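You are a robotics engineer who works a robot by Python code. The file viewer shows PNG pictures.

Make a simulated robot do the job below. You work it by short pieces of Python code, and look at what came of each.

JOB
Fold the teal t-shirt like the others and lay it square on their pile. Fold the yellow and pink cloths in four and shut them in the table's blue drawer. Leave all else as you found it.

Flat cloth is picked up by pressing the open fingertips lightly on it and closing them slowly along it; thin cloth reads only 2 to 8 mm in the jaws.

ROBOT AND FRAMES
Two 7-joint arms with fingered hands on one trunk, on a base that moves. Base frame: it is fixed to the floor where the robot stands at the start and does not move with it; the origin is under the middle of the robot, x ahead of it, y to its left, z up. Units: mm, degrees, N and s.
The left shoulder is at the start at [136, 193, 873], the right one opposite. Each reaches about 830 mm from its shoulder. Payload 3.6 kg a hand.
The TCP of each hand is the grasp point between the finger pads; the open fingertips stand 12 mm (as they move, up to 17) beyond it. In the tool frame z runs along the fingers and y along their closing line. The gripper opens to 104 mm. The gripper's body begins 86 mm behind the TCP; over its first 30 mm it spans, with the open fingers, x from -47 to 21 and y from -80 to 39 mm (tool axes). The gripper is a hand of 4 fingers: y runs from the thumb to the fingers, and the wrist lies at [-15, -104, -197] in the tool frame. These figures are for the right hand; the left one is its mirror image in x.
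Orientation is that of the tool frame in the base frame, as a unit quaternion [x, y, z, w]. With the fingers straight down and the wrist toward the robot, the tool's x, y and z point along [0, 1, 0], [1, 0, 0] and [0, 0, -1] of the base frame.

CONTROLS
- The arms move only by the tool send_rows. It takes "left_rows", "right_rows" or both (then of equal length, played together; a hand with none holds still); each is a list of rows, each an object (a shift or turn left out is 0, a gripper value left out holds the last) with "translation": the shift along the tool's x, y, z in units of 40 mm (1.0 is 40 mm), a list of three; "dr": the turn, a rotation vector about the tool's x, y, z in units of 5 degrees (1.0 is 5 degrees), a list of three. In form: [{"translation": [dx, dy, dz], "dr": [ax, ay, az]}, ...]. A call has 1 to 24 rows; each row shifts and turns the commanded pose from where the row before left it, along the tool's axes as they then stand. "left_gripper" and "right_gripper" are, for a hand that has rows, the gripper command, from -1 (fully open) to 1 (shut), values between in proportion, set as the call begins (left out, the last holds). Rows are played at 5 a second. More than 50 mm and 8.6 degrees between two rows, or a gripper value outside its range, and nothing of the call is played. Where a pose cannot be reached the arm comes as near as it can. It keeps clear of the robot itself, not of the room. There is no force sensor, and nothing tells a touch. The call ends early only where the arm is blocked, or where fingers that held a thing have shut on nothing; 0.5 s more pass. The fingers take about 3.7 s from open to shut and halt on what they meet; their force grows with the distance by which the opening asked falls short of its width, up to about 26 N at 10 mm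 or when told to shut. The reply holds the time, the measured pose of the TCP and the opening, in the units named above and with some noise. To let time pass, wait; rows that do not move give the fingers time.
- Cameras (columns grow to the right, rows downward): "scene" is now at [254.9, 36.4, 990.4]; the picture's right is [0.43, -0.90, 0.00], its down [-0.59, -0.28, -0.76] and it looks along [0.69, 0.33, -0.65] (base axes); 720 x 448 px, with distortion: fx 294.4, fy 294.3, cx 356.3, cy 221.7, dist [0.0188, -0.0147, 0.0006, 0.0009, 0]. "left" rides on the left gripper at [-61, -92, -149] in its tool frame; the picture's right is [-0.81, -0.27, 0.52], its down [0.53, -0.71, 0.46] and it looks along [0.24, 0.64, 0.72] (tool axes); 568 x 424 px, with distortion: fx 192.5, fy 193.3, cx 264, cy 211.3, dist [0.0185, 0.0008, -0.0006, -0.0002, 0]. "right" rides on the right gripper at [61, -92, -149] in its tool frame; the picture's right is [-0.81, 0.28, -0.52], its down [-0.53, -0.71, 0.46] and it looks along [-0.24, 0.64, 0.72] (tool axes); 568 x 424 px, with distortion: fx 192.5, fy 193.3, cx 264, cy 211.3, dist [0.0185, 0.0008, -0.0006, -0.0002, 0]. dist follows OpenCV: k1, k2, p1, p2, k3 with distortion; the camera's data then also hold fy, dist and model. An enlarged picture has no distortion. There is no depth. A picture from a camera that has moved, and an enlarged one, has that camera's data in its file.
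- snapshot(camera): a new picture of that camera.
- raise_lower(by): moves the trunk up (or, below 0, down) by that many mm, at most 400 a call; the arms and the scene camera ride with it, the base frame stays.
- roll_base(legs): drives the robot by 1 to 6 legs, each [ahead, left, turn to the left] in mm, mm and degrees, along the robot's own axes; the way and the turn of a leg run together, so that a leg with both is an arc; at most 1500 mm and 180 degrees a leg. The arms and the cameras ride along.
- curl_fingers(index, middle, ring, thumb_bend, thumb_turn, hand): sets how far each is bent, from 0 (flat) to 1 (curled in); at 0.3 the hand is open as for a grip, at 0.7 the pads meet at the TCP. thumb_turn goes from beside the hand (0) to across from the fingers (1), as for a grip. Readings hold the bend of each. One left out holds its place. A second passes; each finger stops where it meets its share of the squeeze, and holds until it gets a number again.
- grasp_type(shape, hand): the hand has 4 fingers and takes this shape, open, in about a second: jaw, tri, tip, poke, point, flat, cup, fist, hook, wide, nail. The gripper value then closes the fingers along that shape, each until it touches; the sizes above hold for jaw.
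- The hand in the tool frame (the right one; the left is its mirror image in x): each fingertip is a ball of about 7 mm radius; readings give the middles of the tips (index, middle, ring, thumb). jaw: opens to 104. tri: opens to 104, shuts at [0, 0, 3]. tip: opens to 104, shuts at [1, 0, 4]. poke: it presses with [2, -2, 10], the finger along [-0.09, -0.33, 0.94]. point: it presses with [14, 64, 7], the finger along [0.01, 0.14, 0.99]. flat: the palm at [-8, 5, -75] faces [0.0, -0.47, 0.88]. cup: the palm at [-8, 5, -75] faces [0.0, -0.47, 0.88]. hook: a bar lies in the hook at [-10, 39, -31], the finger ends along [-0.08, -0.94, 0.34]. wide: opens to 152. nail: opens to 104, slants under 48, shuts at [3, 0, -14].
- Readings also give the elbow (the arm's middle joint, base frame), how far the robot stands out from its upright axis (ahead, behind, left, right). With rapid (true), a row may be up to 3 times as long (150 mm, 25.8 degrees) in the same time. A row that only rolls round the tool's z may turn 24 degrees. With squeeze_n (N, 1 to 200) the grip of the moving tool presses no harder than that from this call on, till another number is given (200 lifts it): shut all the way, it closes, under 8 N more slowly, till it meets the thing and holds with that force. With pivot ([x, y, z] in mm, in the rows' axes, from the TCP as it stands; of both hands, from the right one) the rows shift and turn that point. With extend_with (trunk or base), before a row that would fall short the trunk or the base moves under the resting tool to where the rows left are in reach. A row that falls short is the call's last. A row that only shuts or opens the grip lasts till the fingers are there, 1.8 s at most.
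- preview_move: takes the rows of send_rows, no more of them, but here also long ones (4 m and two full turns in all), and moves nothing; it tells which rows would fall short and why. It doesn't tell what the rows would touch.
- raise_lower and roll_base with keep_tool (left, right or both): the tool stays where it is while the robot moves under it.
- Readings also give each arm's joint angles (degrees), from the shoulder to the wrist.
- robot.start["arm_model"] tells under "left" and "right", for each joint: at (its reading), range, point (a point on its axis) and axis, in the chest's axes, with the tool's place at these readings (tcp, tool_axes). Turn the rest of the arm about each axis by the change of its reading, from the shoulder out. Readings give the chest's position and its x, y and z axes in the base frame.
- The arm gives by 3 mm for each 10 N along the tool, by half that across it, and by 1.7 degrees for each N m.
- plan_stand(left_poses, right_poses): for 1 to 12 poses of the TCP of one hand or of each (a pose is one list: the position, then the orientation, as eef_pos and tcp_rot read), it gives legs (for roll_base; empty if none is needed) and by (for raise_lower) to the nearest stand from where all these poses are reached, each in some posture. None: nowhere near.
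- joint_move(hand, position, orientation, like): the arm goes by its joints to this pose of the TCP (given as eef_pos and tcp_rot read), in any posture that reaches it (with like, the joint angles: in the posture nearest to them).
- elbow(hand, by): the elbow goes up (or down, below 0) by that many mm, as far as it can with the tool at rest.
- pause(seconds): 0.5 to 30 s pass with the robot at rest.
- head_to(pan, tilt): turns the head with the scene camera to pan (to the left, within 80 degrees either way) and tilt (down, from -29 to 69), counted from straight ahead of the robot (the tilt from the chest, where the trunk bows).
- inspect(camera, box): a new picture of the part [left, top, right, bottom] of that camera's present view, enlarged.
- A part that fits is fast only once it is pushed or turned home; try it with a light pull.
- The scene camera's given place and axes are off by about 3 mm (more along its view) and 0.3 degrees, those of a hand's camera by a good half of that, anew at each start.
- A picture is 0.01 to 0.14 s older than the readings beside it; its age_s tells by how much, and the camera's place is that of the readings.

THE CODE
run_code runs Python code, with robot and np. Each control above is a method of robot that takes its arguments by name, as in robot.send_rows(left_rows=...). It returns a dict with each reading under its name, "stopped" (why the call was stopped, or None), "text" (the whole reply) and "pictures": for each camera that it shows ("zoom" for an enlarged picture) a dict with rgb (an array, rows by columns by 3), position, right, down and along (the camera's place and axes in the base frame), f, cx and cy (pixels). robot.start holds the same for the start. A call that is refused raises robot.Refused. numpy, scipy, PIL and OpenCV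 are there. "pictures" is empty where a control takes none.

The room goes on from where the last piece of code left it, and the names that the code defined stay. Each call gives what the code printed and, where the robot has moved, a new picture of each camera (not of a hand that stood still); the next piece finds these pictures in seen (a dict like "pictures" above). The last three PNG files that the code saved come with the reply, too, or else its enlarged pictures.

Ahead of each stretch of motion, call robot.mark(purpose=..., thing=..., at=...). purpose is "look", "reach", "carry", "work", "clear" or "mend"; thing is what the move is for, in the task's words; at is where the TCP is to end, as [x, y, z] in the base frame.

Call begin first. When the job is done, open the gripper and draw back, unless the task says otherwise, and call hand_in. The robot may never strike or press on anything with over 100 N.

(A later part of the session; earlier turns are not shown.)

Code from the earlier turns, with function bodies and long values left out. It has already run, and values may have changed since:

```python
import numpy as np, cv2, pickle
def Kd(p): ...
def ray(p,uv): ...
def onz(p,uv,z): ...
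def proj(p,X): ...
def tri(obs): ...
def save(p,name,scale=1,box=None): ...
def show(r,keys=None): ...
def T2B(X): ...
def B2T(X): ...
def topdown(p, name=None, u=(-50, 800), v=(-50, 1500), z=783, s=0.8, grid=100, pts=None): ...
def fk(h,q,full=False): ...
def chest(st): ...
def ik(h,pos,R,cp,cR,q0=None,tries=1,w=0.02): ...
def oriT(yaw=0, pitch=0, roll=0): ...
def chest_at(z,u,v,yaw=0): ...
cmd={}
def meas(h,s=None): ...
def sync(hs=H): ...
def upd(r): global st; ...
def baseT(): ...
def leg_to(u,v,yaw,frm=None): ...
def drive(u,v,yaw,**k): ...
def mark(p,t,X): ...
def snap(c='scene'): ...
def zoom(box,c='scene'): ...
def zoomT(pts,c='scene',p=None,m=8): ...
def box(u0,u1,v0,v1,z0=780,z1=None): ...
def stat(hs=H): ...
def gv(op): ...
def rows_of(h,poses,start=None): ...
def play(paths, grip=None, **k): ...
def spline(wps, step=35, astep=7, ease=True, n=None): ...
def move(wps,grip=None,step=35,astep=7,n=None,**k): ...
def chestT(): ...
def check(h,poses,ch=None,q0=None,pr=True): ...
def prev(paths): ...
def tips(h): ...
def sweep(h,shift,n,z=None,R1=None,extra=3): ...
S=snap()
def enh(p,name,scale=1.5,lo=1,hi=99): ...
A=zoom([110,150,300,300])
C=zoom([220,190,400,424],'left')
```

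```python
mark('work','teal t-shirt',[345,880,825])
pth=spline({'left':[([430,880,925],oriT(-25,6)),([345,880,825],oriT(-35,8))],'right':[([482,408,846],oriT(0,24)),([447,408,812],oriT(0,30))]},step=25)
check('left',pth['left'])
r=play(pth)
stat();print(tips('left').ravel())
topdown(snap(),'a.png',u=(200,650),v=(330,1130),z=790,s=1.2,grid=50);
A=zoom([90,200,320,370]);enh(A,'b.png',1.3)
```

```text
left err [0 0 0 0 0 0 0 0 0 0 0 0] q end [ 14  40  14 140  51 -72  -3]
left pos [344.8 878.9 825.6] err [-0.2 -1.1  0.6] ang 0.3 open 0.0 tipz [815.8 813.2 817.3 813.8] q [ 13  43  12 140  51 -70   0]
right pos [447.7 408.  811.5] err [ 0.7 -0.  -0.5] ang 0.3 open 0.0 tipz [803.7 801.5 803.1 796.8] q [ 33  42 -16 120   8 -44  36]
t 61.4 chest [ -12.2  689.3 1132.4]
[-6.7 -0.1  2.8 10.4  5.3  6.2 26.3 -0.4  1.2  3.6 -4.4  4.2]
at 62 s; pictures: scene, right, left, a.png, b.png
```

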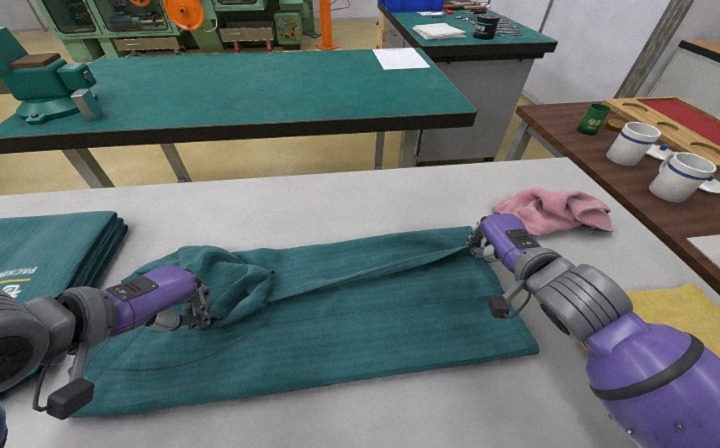

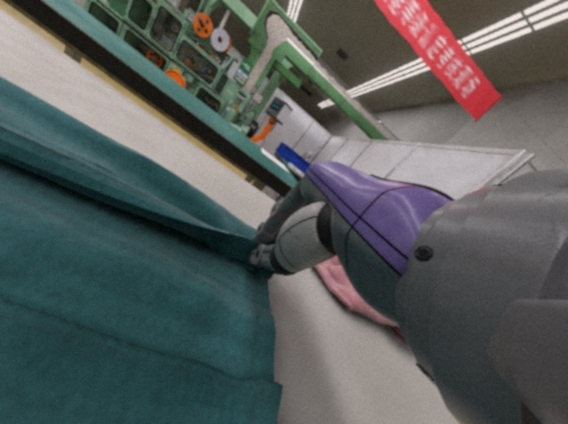

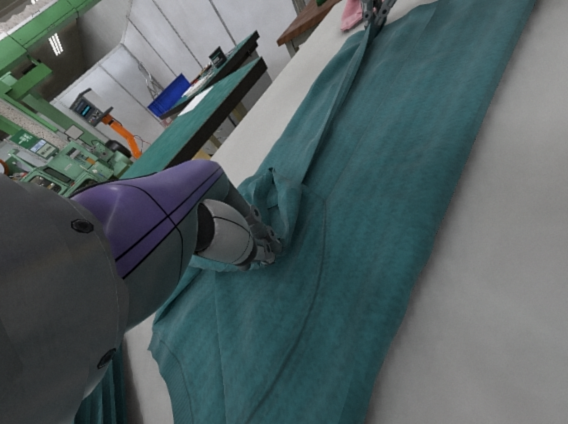

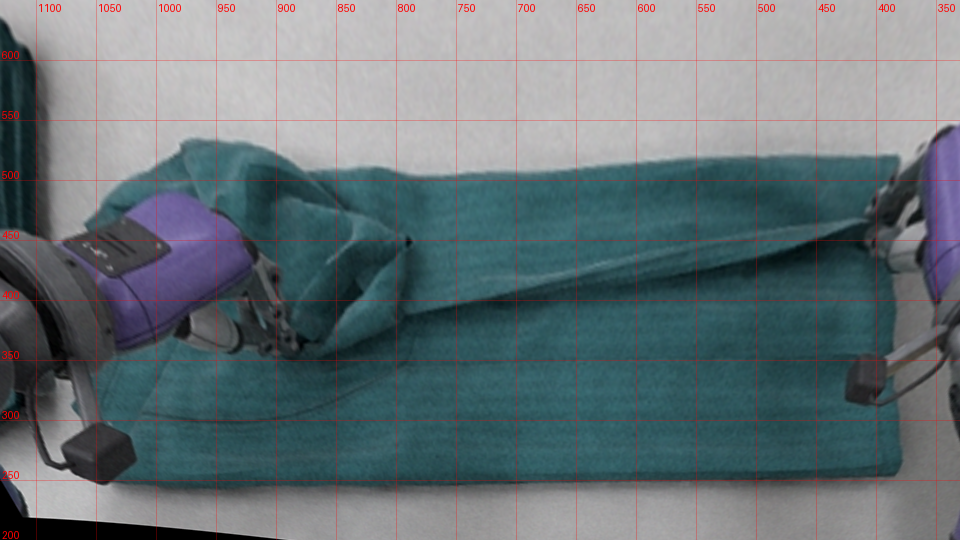

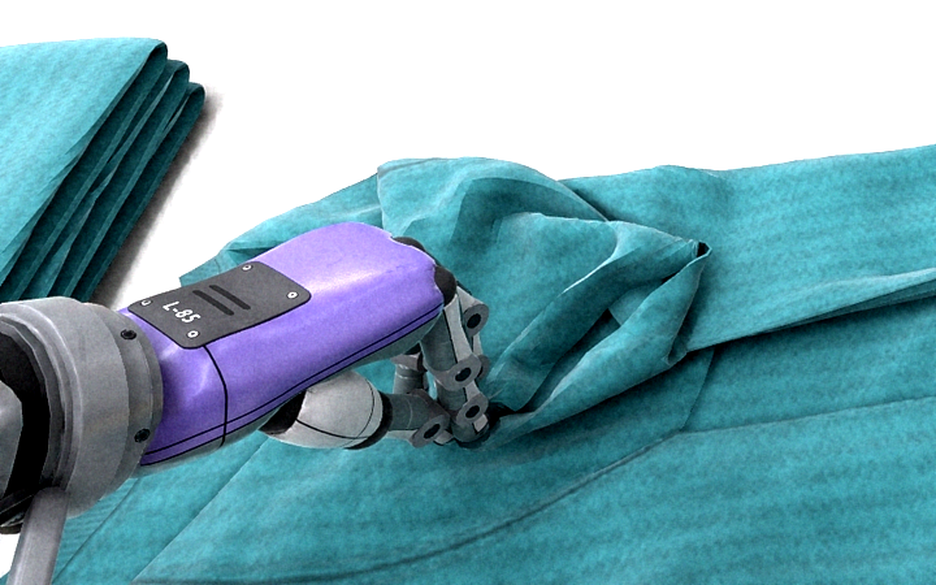

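```python
mark('mend','teal t-shirt shoulder',[470,985,900])
pl,Rl=cmd['left']
r=play({'left':[(pl,Rl)]*4+[(pl+[0,0,5],Rl)]},grip={'left':gv(40)})
r=move({'left':[([365,895,875],oriT(-30,4)),([460,985,910],oriT(-10,0))]},step=30)
stat(['left'])
A=zoom([110,225,300,345]);C=zoom([230,130,450,380],'left')
enh(A,'a.png');enh(C,'b.png',1.8)
```

```text
left pos [459.9 984.2 910.9] err [-0.1 -0.8  0.9] ang 0.4 open 41.4 tipz [900.  899.9 903.3 901.5] q [ 48  56   4 118  54 -88  18]
t 65.8 chest [ -12.3  689.4 1132.4]
at 66 s; pictures: scene, left, a.png, b.png
```

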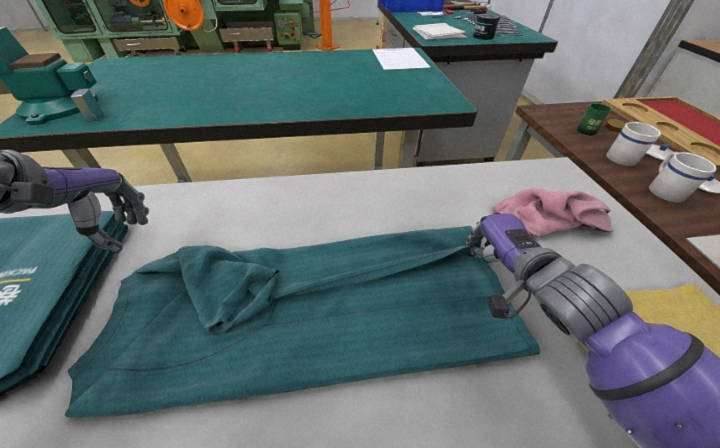

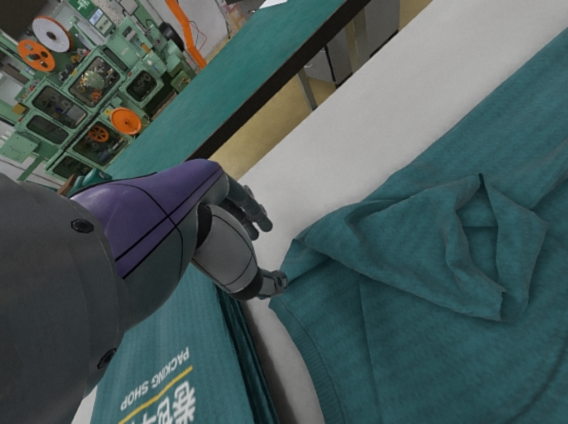

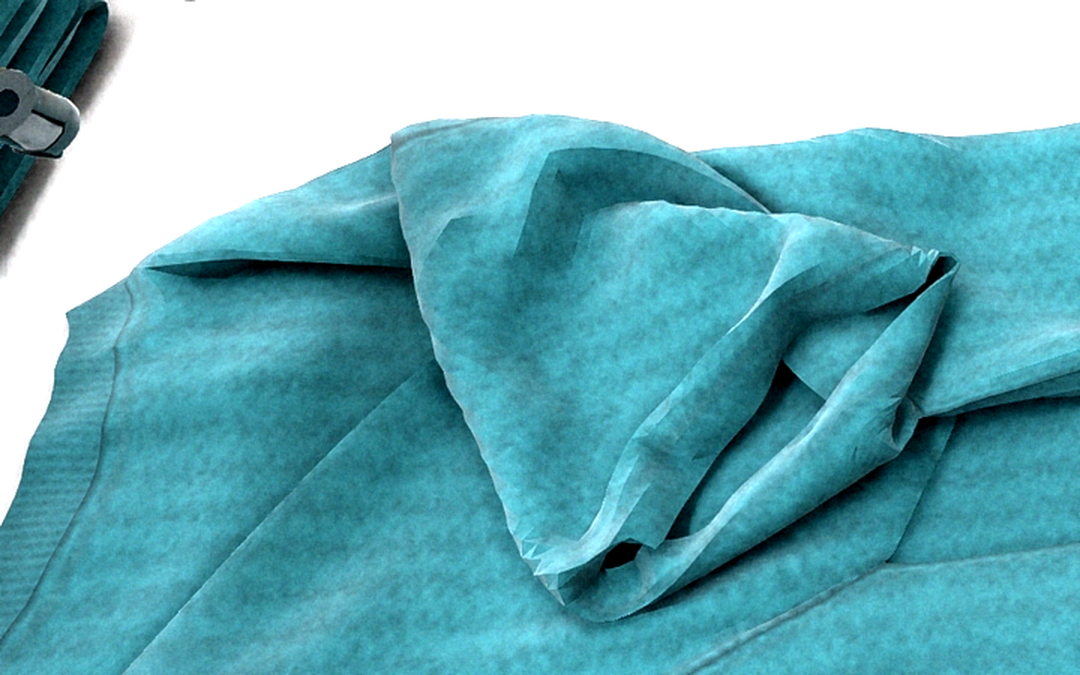

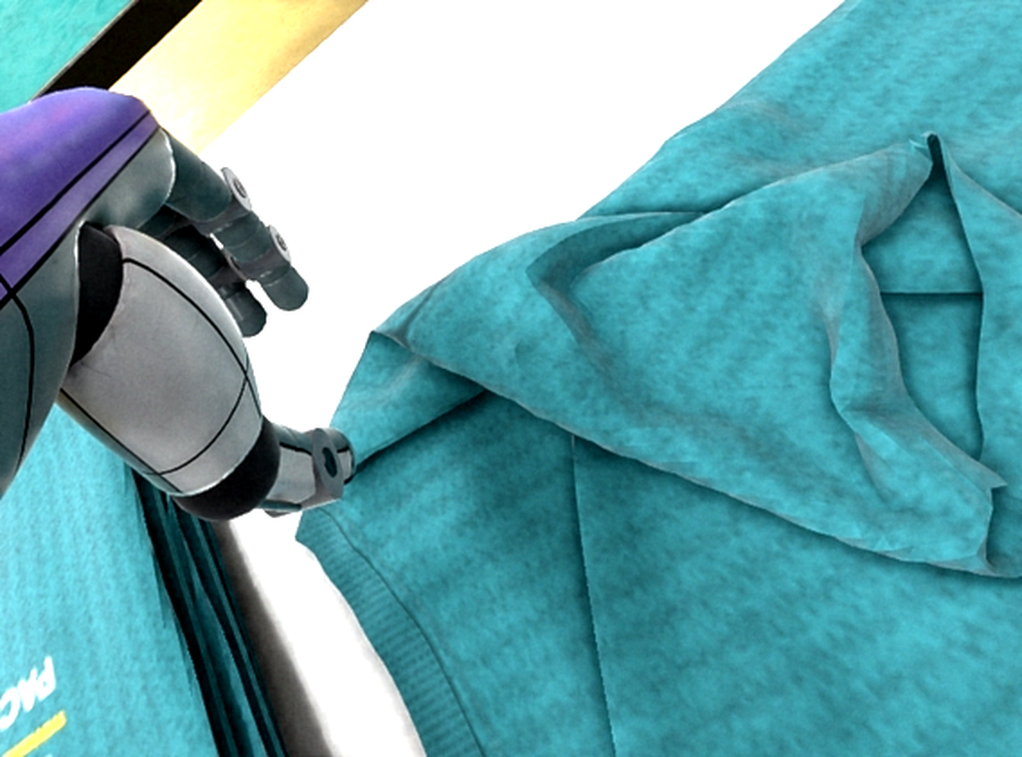

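```python
def tz(A,a,sa,C,c,sc):
    X,e=tri([(A,(np.array(a)+.5)/sa-.5),(C,(np.array(c)+.5)/sc-.5)]);print(B2T(X),e);return B2T(X)
for a,c in [((392,140),(372,332)),((945,258),(934,133)),((67,313),(296,538)),((552,152),(528,270)),((562,603),(988,570)),((657,548),(1004,484)),((410,268),(490,394))]: tz(A,a,1.5,C,c,1.8)
topdown(A,'c.png',u=(280,580),v=(720,1100),z=795,s=2.4,grid=50);
```

```text
[519.6 973.  796.3] [array([ 0.7, -1.2]), array([0.2, 0.7])]
[429.1 774.7 818.2] [array([-0.1,  0.4]), array([-0.1, -0.3])]
[ 464.7 1062.2  786.6] [array([-0.9,  0.5]), array([ 0.1, -0.5])]
[479.  900.7 826.3] [array([-0.9,  1.8]), array([-0.3, -1.2])]
[336.6 873.  804.9] [array([-0.4,  0.4]), array([-0. , -0.5])]
[349.4 851.1 804.3] [array([-1.7,  2. ]), array([-0.6, -2.1])]
[455.8 946.2 804.4] [array([-0.3,  0.3]), array([ 0. , -0.3])]
at 66 s; pictures: c.png
```

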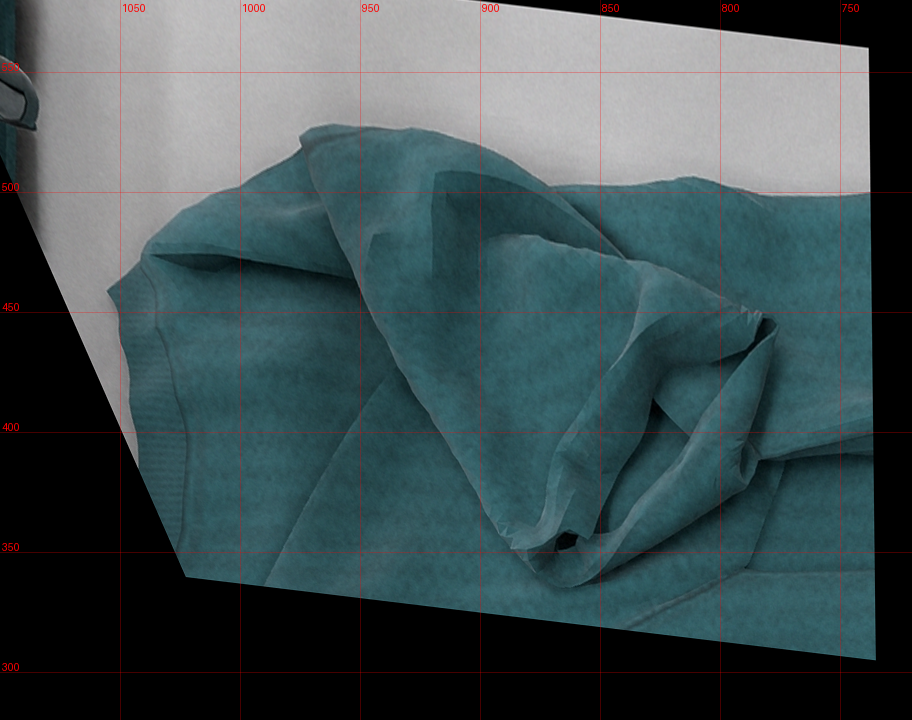

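```python
RL=oriT(-58,0)
check('left',[([380,908,850],RL),([380,908,800],RL)])
mark('mend','teal t-shirt sleeve',[380,907,800])
r=move({'left':[([385,912,850],RL),([380,907,799.5],RL)]},step=30)
stat(['left'])
A=zoom([150,240,310,360]);C=zoom([190,150,350,330],'left')
```

```text
left err [0 0] q end [ 30  48   4 119  71 -78 -30]
left pos [379.4 906.5 799.2] err [-0.6 -0.5 -0.3] ang 0.3 open 41.2 tipz [788.3 788.2 791.6 789.8] q [ 30  50   3 119  72 -76 -29]
t 68.5 chest [ -12.4  689.4 1133.1]
at 69 s; pictures: scene, left, 104_zoom.png, 105_zoom.png
```

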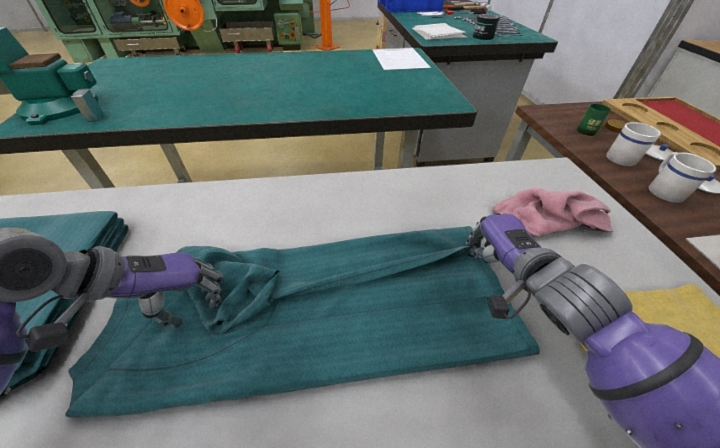

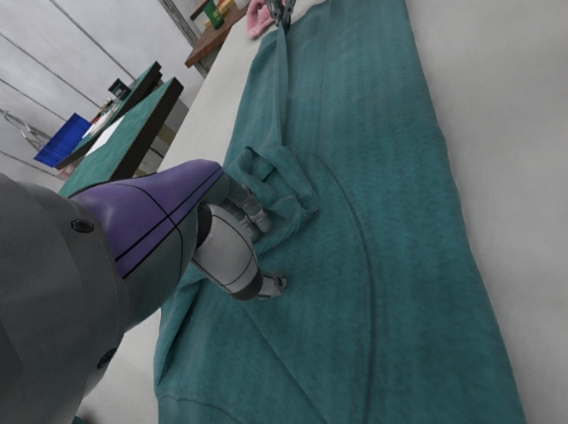

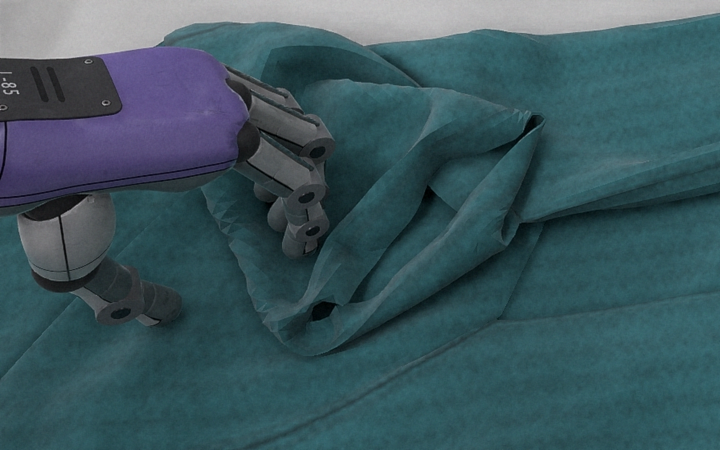

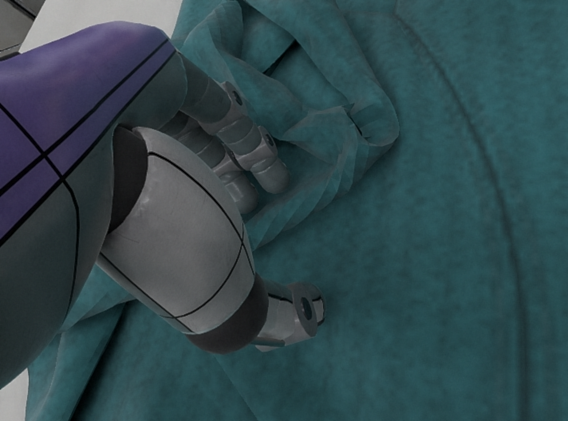

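```python
r=play({'left':sweep('left',15,6,799)},grip={'left':1})
print(tips('left').ravel())
mark('mend','teal t-shirt sleeve',[550,925,975])
pth=spline({'left':[([410,905,850],oriT(-50,0)),([480,920,945],oriT(-30,0)),([550,925,975],oriT(-15,0))],'right':[([460,408,826],oriT(0,27)),([500,408,856],oriT(0,20)),([542,408,862],oriT(0,12))]},step=25)
r=play(pth)
stat();print(tips('left').ravel())
A=zoom([100,130,310,310]);C=zoom([200,170,420,424],'left')
enh(A,'a.png');enh(C,'b.png',1.8)
```

```text
[-7.5  2.8  3.6 11.9 -0.3  2.6 27.7 -0.5  0.9  0.1 -7.9  4. ]
left pos [549.4 923.7 974.9] err [-0.6 -1.3 -0.1] ang 0.4 open 0.0 tipz [963.1 964.5 967.  963.9] q [ 81  43 -17  98  50 -96  13]
right pos [542.4 408.6 861.4] err [ 0.4  0.6 -0.6] ang 0.3 open 0.0 tipz [851.3 849.3 853.2 848.4] q [ 69  35 -28  98  31 -68  23]
t 74.4 chest [ -12.5  689.3 1133.1]
[-7.   3.9  4.8 11.6  0.7  3.4 27.7 -0.5  0.9 -1.8 -6.9  4. ]
at 74 s; pictures: scene, right, left, a.png, b.png
```

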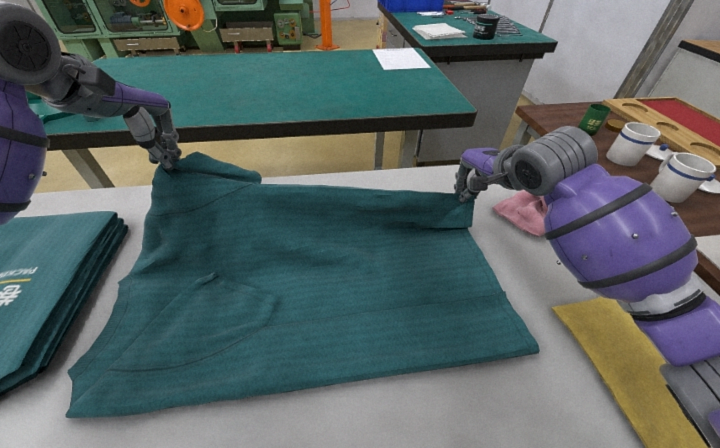

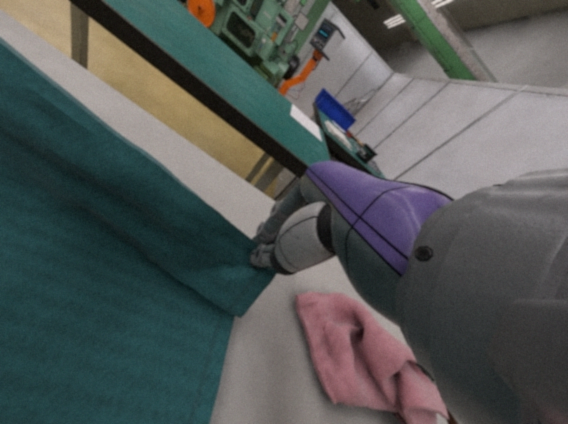

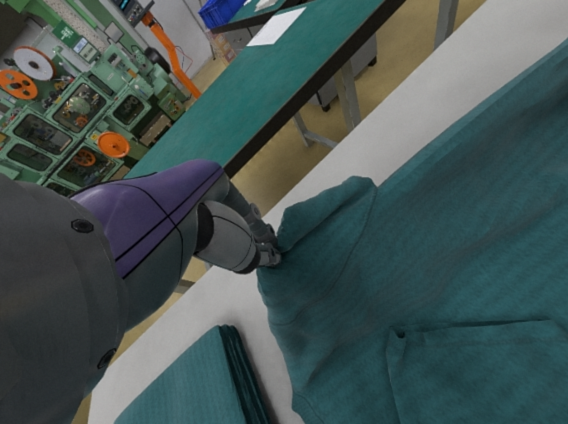

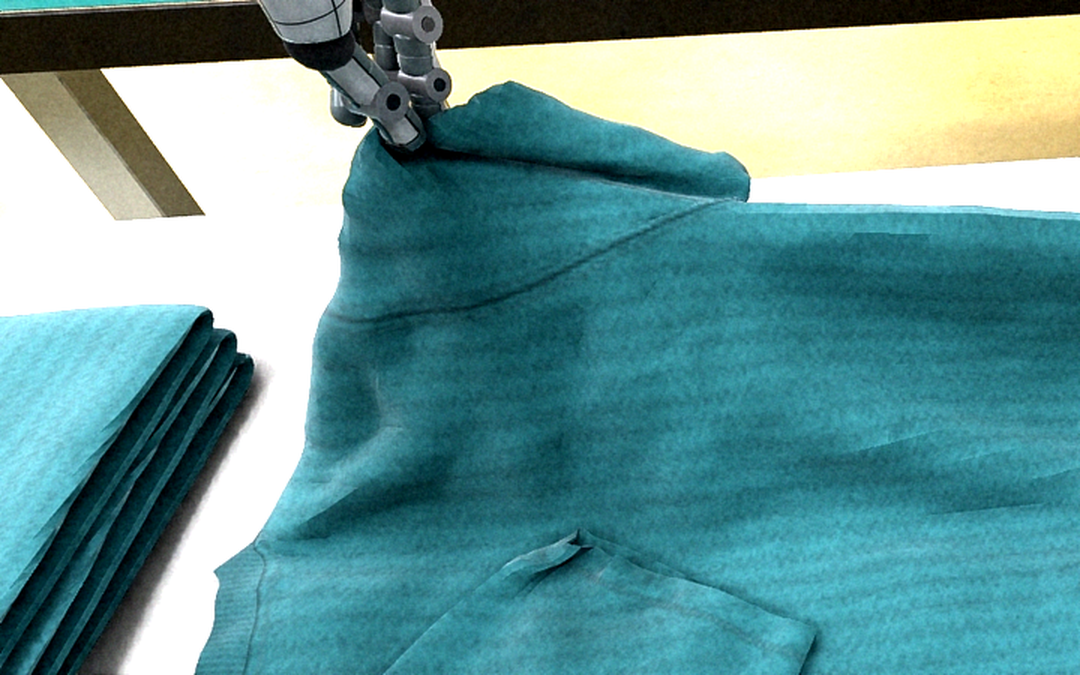

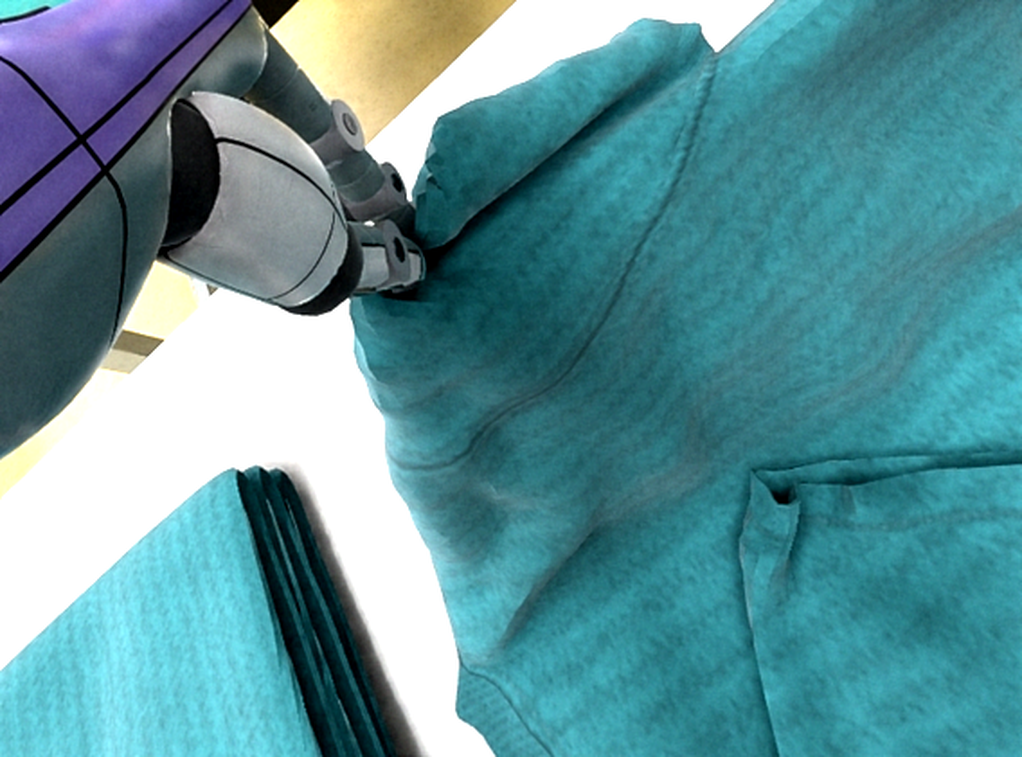

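```python
stat()
for a,c in [((742,201),(716,52)),((326,315),(390,465)),((217,571),(456,708)),((513,83),(438,118))]: tz(A,a,1.5,C,c,1.8)
S=snap()
print(B2T(onz(S,[(66,416),(538,351),(470,228)],785)))
```

```text
left pos [549.4 923.7 974.9] err [-0.6 -1.3 -0.1] ang 0.4 open 0.0 tipz [963.1 964.5 967.  963.9] q [ 81  43 -17  98  50 -96  13]
right pos [542.4 408.6 861.4] err [ 0.4  0.6 -0.6] ang 0.3 open 0.0 tipz [851.3 849.3 853.2 848.4] q [ 69  35 -28  98  31 -68  23]
t 74.4 chest [ -12.5  689.3 1133.1]
[547.8 795.9 919.2] [array([-0.6,  0.9]), array([-0.1, -1.2])]
[530.4 995.1 884.2] [array([-3.1,  0.5]), array([ 1.3, -2.5])]
[ 464.3 1068.3  783.7] [array([-1.2,  0.1]), array([ 0.4, -0.9])]
[568.1 884.2 977.1] [array([-0.8,  1. ]), array([-0.1, -1.5])]
[[ 251.  1045.7  785. ]
 [ 257.8  379.2  785. ]
 [ 517.8  380.1  785. ]]
at 75 s; pictures: none, as the robot has not moved
```

```python
mark('work','teal t-shirt',[382,925,822])
pth=spline({'left':[([578,925,940],oriT(-12,0)),([525,925,935],oriT(-15,5)),([450,925,885],oriT(-22,10)),([384,925,822],oriT(-28,15))],'right':[([562,406,838],oriT(0,10)),([534,406,842],oriT(0,18)),([500,406,830],oriT(0,25)),([470,406,810],oriT(0,30))]},step=22)
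check('left',pth['left'])
r=play(pth)
stat();print(tips('left').ravel())
topdown(snap(),'a.png',u=(200,650),v=(330,1130),z=790,s=1.2,grid=50);
A=zoom([90,200,320,370]);enh(A,'b.png',1.3)
```

```text
left err [0 0 0 0 0 0 0 0 0 0 0 0 0 0 0] q end [  9  42  19 132  53 -59  -5]
left pos [383.8 924.3 823.1] err [-0.2 -0.7  1.1] ang 0.5 open 0.0 tipz [812.4 813.1 815.3 810.5] q [  8  45  18 133  52 -56  -1]
right pos [470.3 405.9 809.5] err [ 0.3 -0.1 -0.5] ang 0.3 open 0.0 tipz [801.1 799.5 801.  794.7] q [ 38  41 -19 115   9 -43  35]
t 78.4 chest [ -12.2  689.3 1132.5]
[-7.   3.9  4.8 11.6  0.7  3.4 27.7 -0.5  0.9 -1.8 -6.9  4. ]
at 79 s; pictures: scene, right, left, a.png, b.png
```

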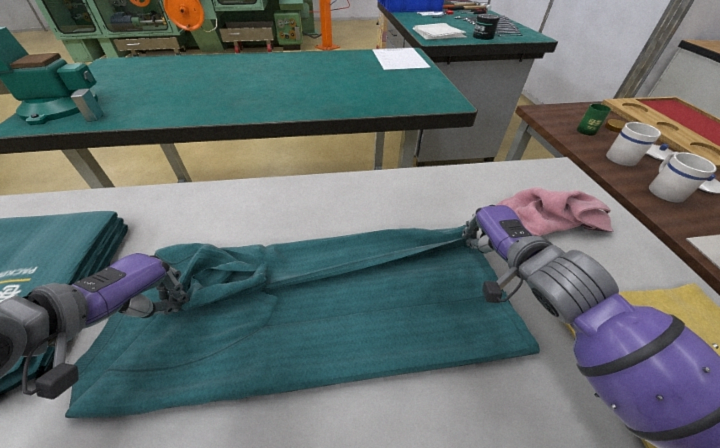

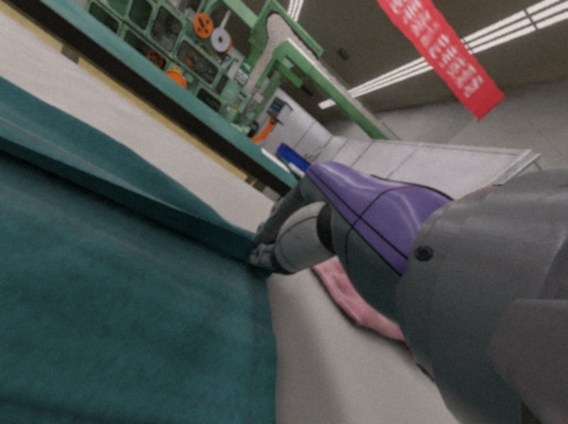

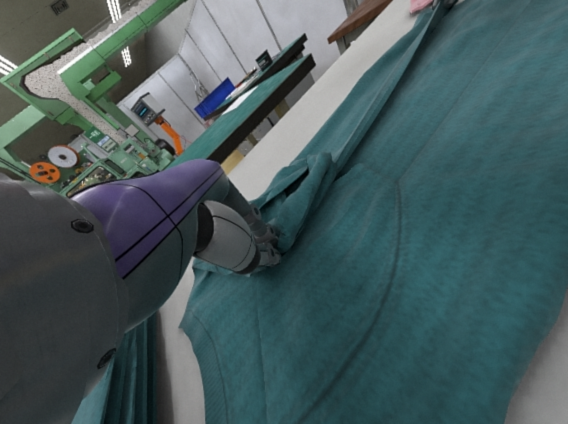

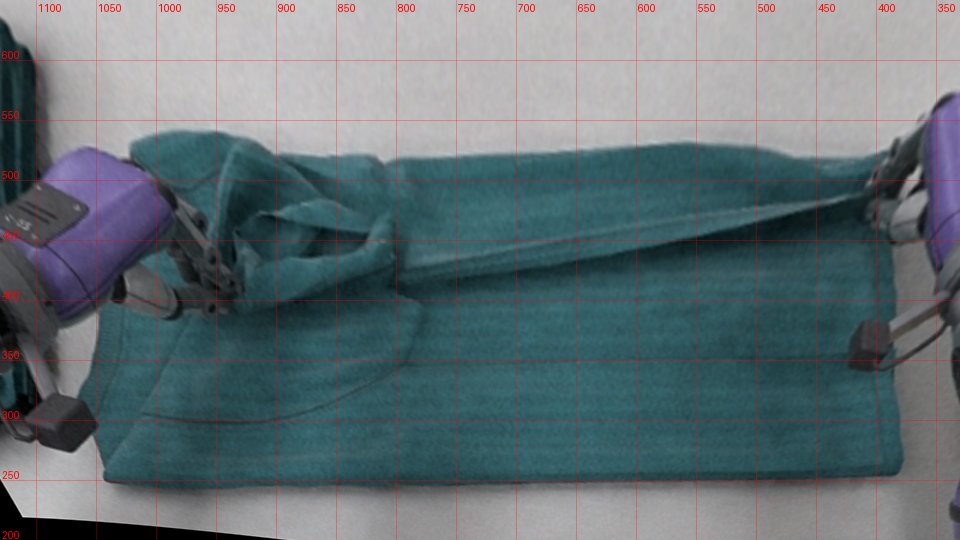

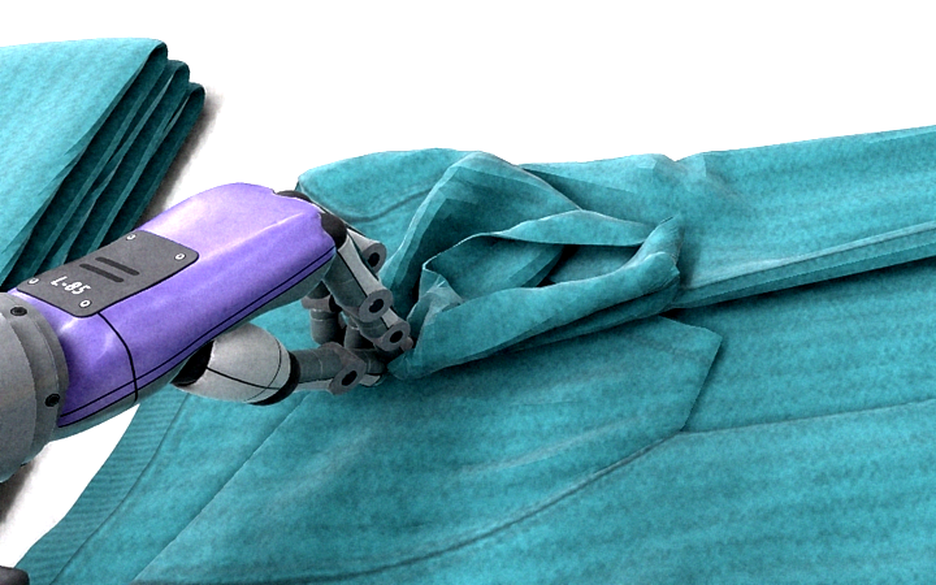

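```python
mark('clear','teal t-shirt',[385,960,930])
pl,Rl=cmd['left'];pr,Rr_=cmd['right']
r=play({'left':[(pl+[-3*i,0,0],Rl) for i in range(1,6)],'right':[(pr+[-4*i,0,0],Rr_) for i in range(1,6)]},grip={'left':gv(44),'right':gv(44)})
r=move({'left':[([360,930,860],oriT(-35,5)),([390,970,930],oriT(-30,0))],'right':[([430,400,845],oriT(0,18)),([430,370,900],oriT(15,0))]},step=25)
stat()
topdown(snap(),'a.png',u=(200,650),v=(330,1130),z=790,s=1.2,grid=50);
A=zoom([110,225,300,345]);C=zoom([230,130,450,380],'left')
enh(A,'b.png');enh(C,'c.png',1.8)
```

```text
left pos [389.7 969.8 930.9] err [-0.3 -0.2  0.9] ang 0.4 open 43.0 tipz [919.  920.  923.5 921. ] q [ 22  70  23 127  77 -76   7]
right pos [430.1 370.6 899. ] err [ 0.1  0.6 -1. ] ang 0.4 open 45.0 tipz [888.5 888.7 890.8 888.6] q [ 67  55 -23 111  60 -79  11]
t 82.0 chest [ -12.3  689.4 1132.5]
at 82 s; pictures: scene, right, left, a.png, b.png, c.png
```

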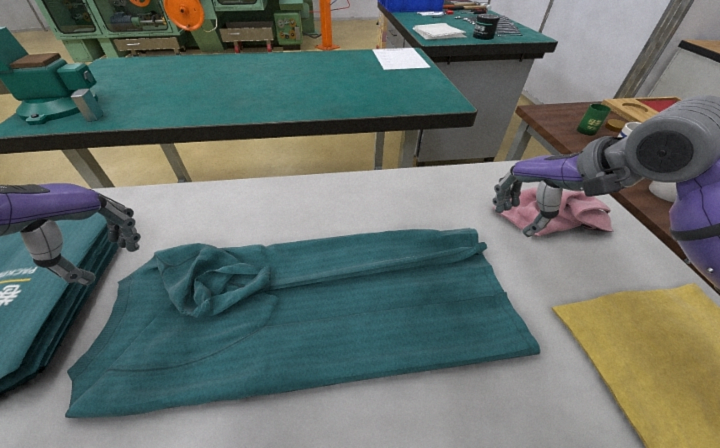

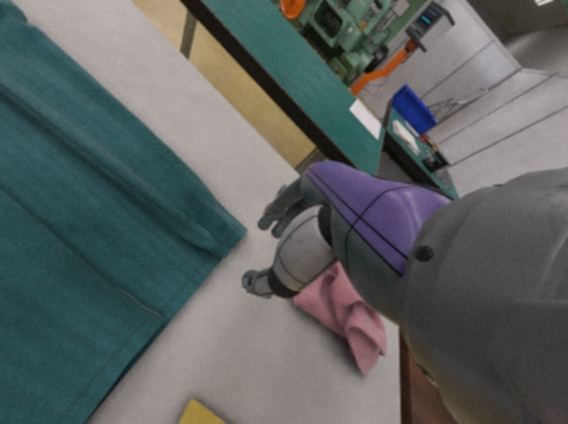

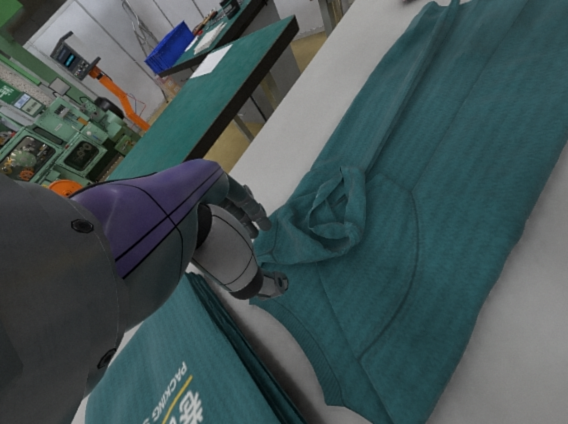

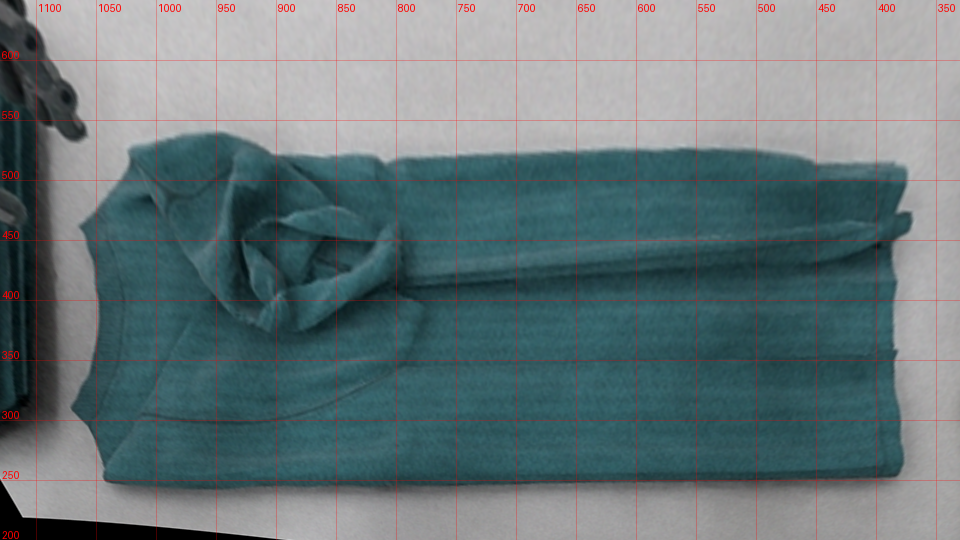

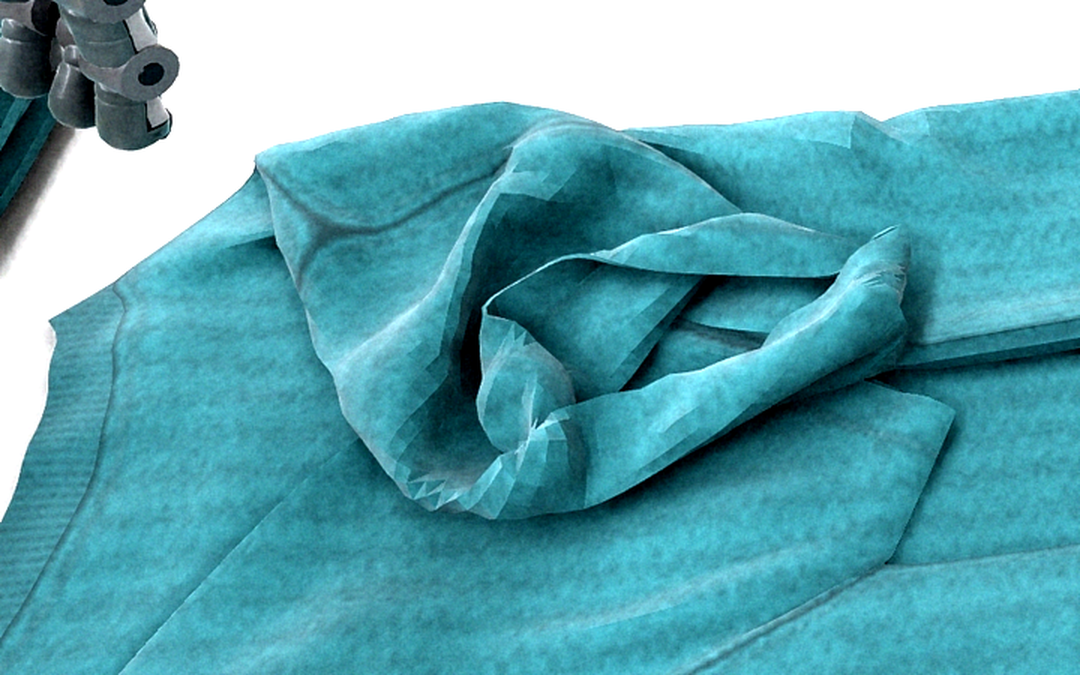

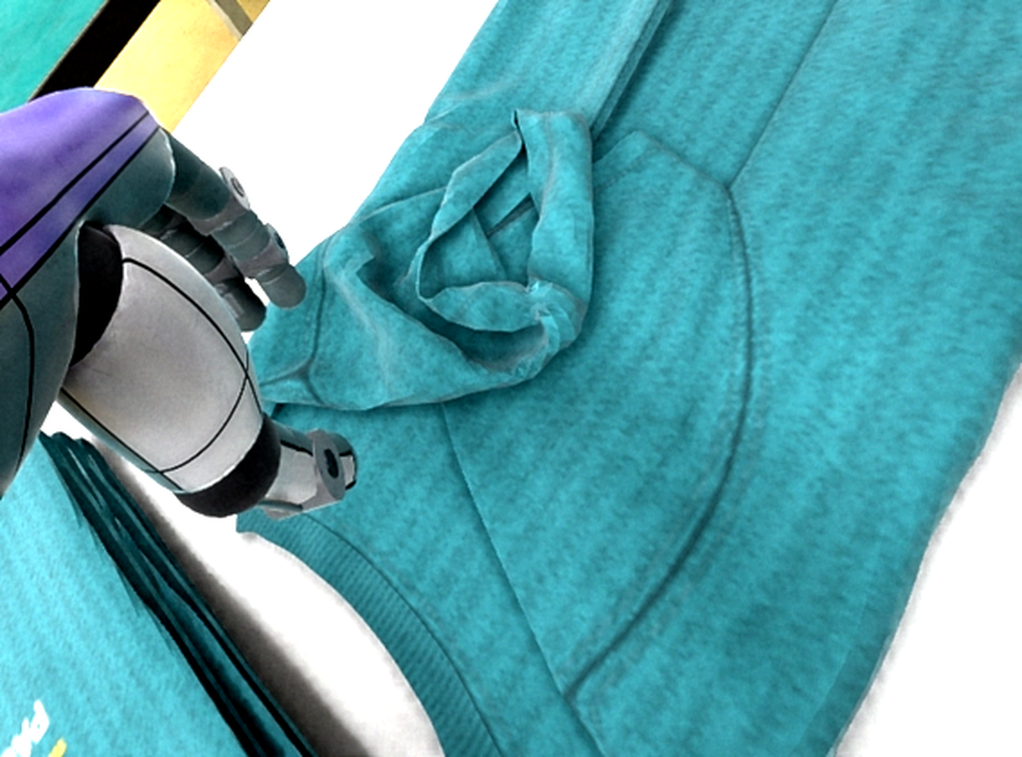

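```python
for a,c in [((487,308),(420,300)),((537,428),(537,290)),((893,228),(515,110)),((750,213),(455,172)),((575,256),(432,236)),((440,495),(535,372)),((318,233),(311,368)),((258,158),(262,385))]: tz(A,a,1.5,C,c,1.8)
A2=zoom([170,255,270,325]);C2=zoom([290,170,380,270],'left')
enh(A2,'a.png');enh(C2,'b.png',1.8)
```

```text
[429.3 911.7 815.7] [array([ 0.1, -0.2]), array([0.1, 0. ])]
[380.9 884.  821.6] [array([-0.5,  1.7]), array([-0.7, -0.7])]
[446.  792.9 813.7] [array([-0. ,  0.7]), array([-0.3, -0.2])]
[456.3 838.5 814.2] [array([-0.2,  1.9]), array([-0.7, -0.6])]
[435.4 882.6 829.4] [array([ 0.1, -0.6]), array([0.2, 0.2])]
[369.8 913.9 806.8] [array([-2.8,  6.1]), array([-2.3, -2.6])]
[462.4 971.1 816.3] [array([-0.5,  2.7]), array([-1., -1.])]
[482.4 992.8 824.8] [array([-2.4, 12.6]), array([-4.3, -4.5])]
at 82 s; pictures: a.png, b.png
```

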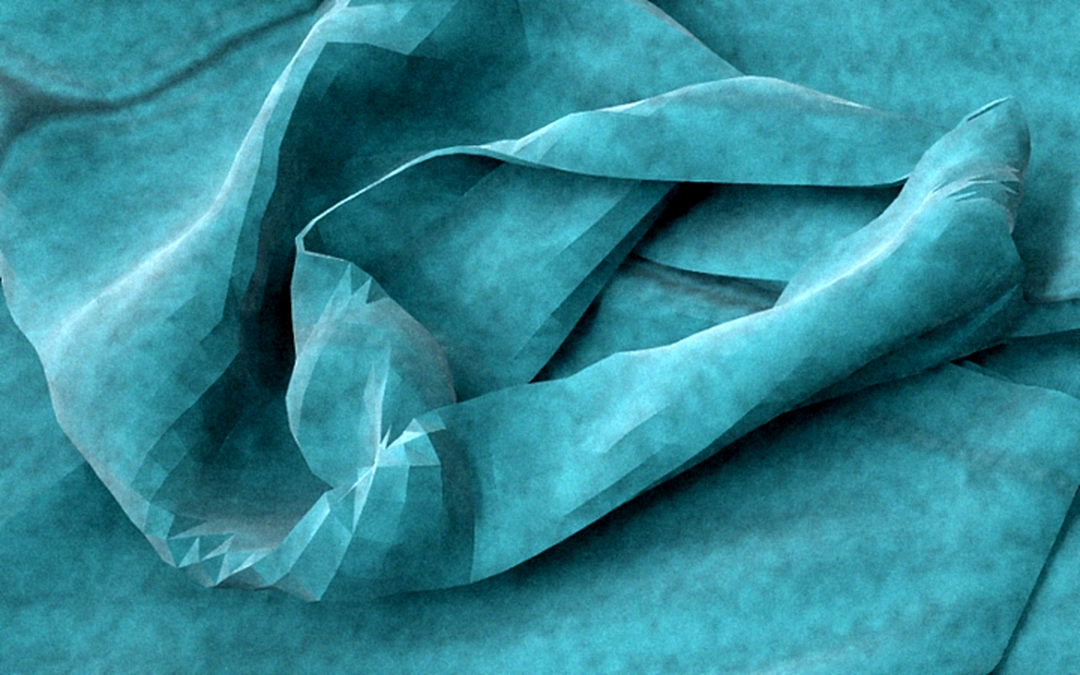

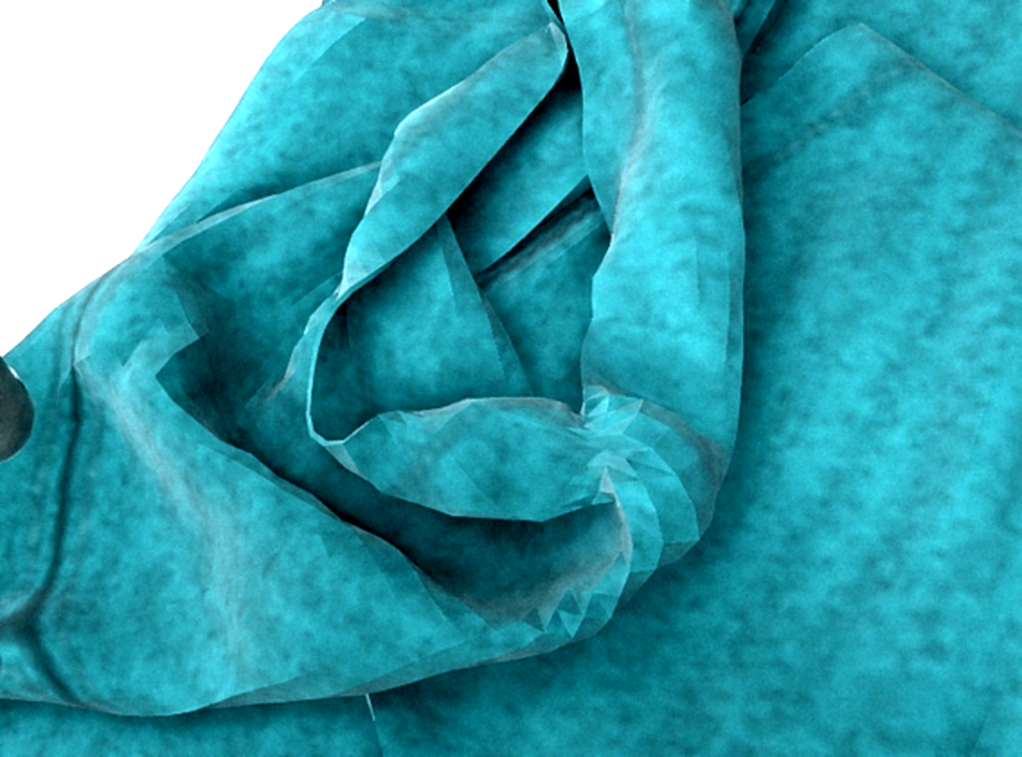

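```python
RL=oriT(-60,0)
check('left',[([410,901,860],RL),([410,901,815],RL),([360,902,850],RL),([312,903,815],oriT(-55,5))])
mark('mend','teal t-shirt sleeve',[410,901,815])
r=move({'left':[([409,903,862],RL),([410,901,815],RL)]},grip={'left':gv(30)},step=28)
stat(['left'])
A=zoom([150,230,310,350]);C=zoom([190,150,350,330],'left')
```

```text
left err [0 0 0 0] q end [  8  45  21 134  73 -74 -28]
left pos [409.7 900.6 815.2] err [-0.3 -0.4  0.2] ang 0.4 open 28.6 tipz [804.3 804.  807.9 805.5] q [ 44  63 -16 113  80 -66 -27]
t 84.0 chest [ -12.3  689.2 1132.2]
at 84 s; pictures: scene, left, 126_zoom.png, 127_zoom.png
```

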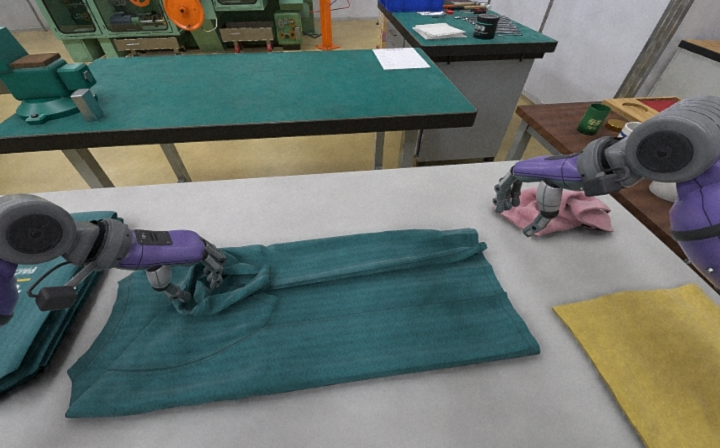

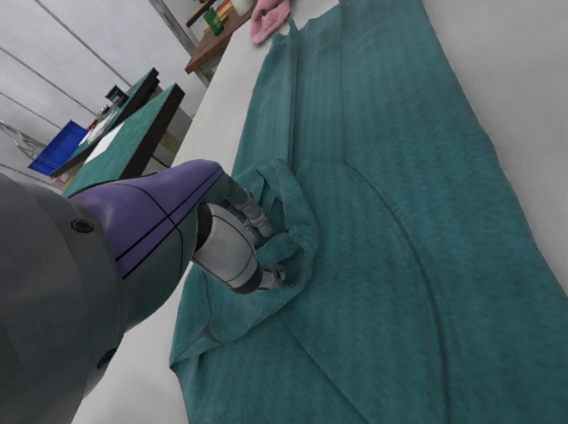

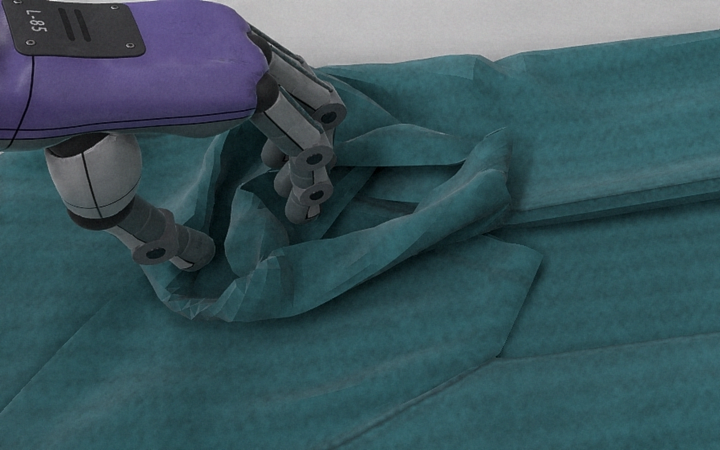

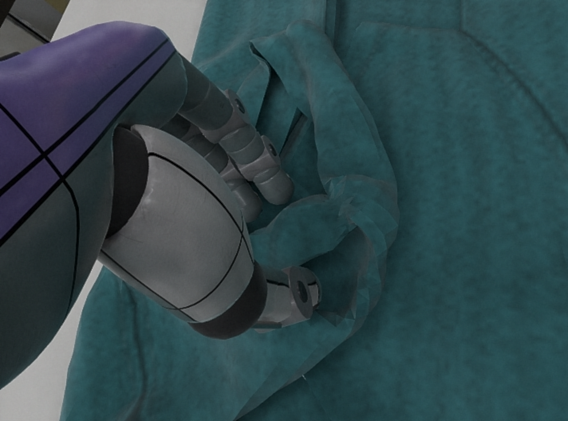

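```python
p0=np.array([415,904,815.])
r=play({'left':[(p0,RL)]*6},grip={'left':1},squeeze_n=10)
print(tips('left').ravel())
mark('mend','teal t-shirt sleeve',[325,903,820])
r=move({'left':[([398,903,845],RL),([355,903,845],oriT(-55,3)),([325,903,820],oriT(-50,8))]},step=18)
stat(['left']);print(tips('left').ravel())
A=zoom([110,225,300,345]);enh(A,'a.png')
```

```text
[-6.7  3.5  4.7 11.6  2.9  3.6 27.4  0.9  1.1  0.2 -8.6  2.8]
left pos [325.2 903.  821.3] err [ 0.2 -0.   1.3] ang 0.5 open 0.0 tipz [810.8 811.2 814.6 810.4] q [ -4  62  22 134  74 -51 -17]
t 87.8 chest [ -12.4  689.4 1132.3]
[-5.5  2.9  3.9 11.6  2.9  3.6 26.7 -0.5 -0.2  0.2 -8.6  2.8]
at 88 s; pictures: scene, left, a.png
```

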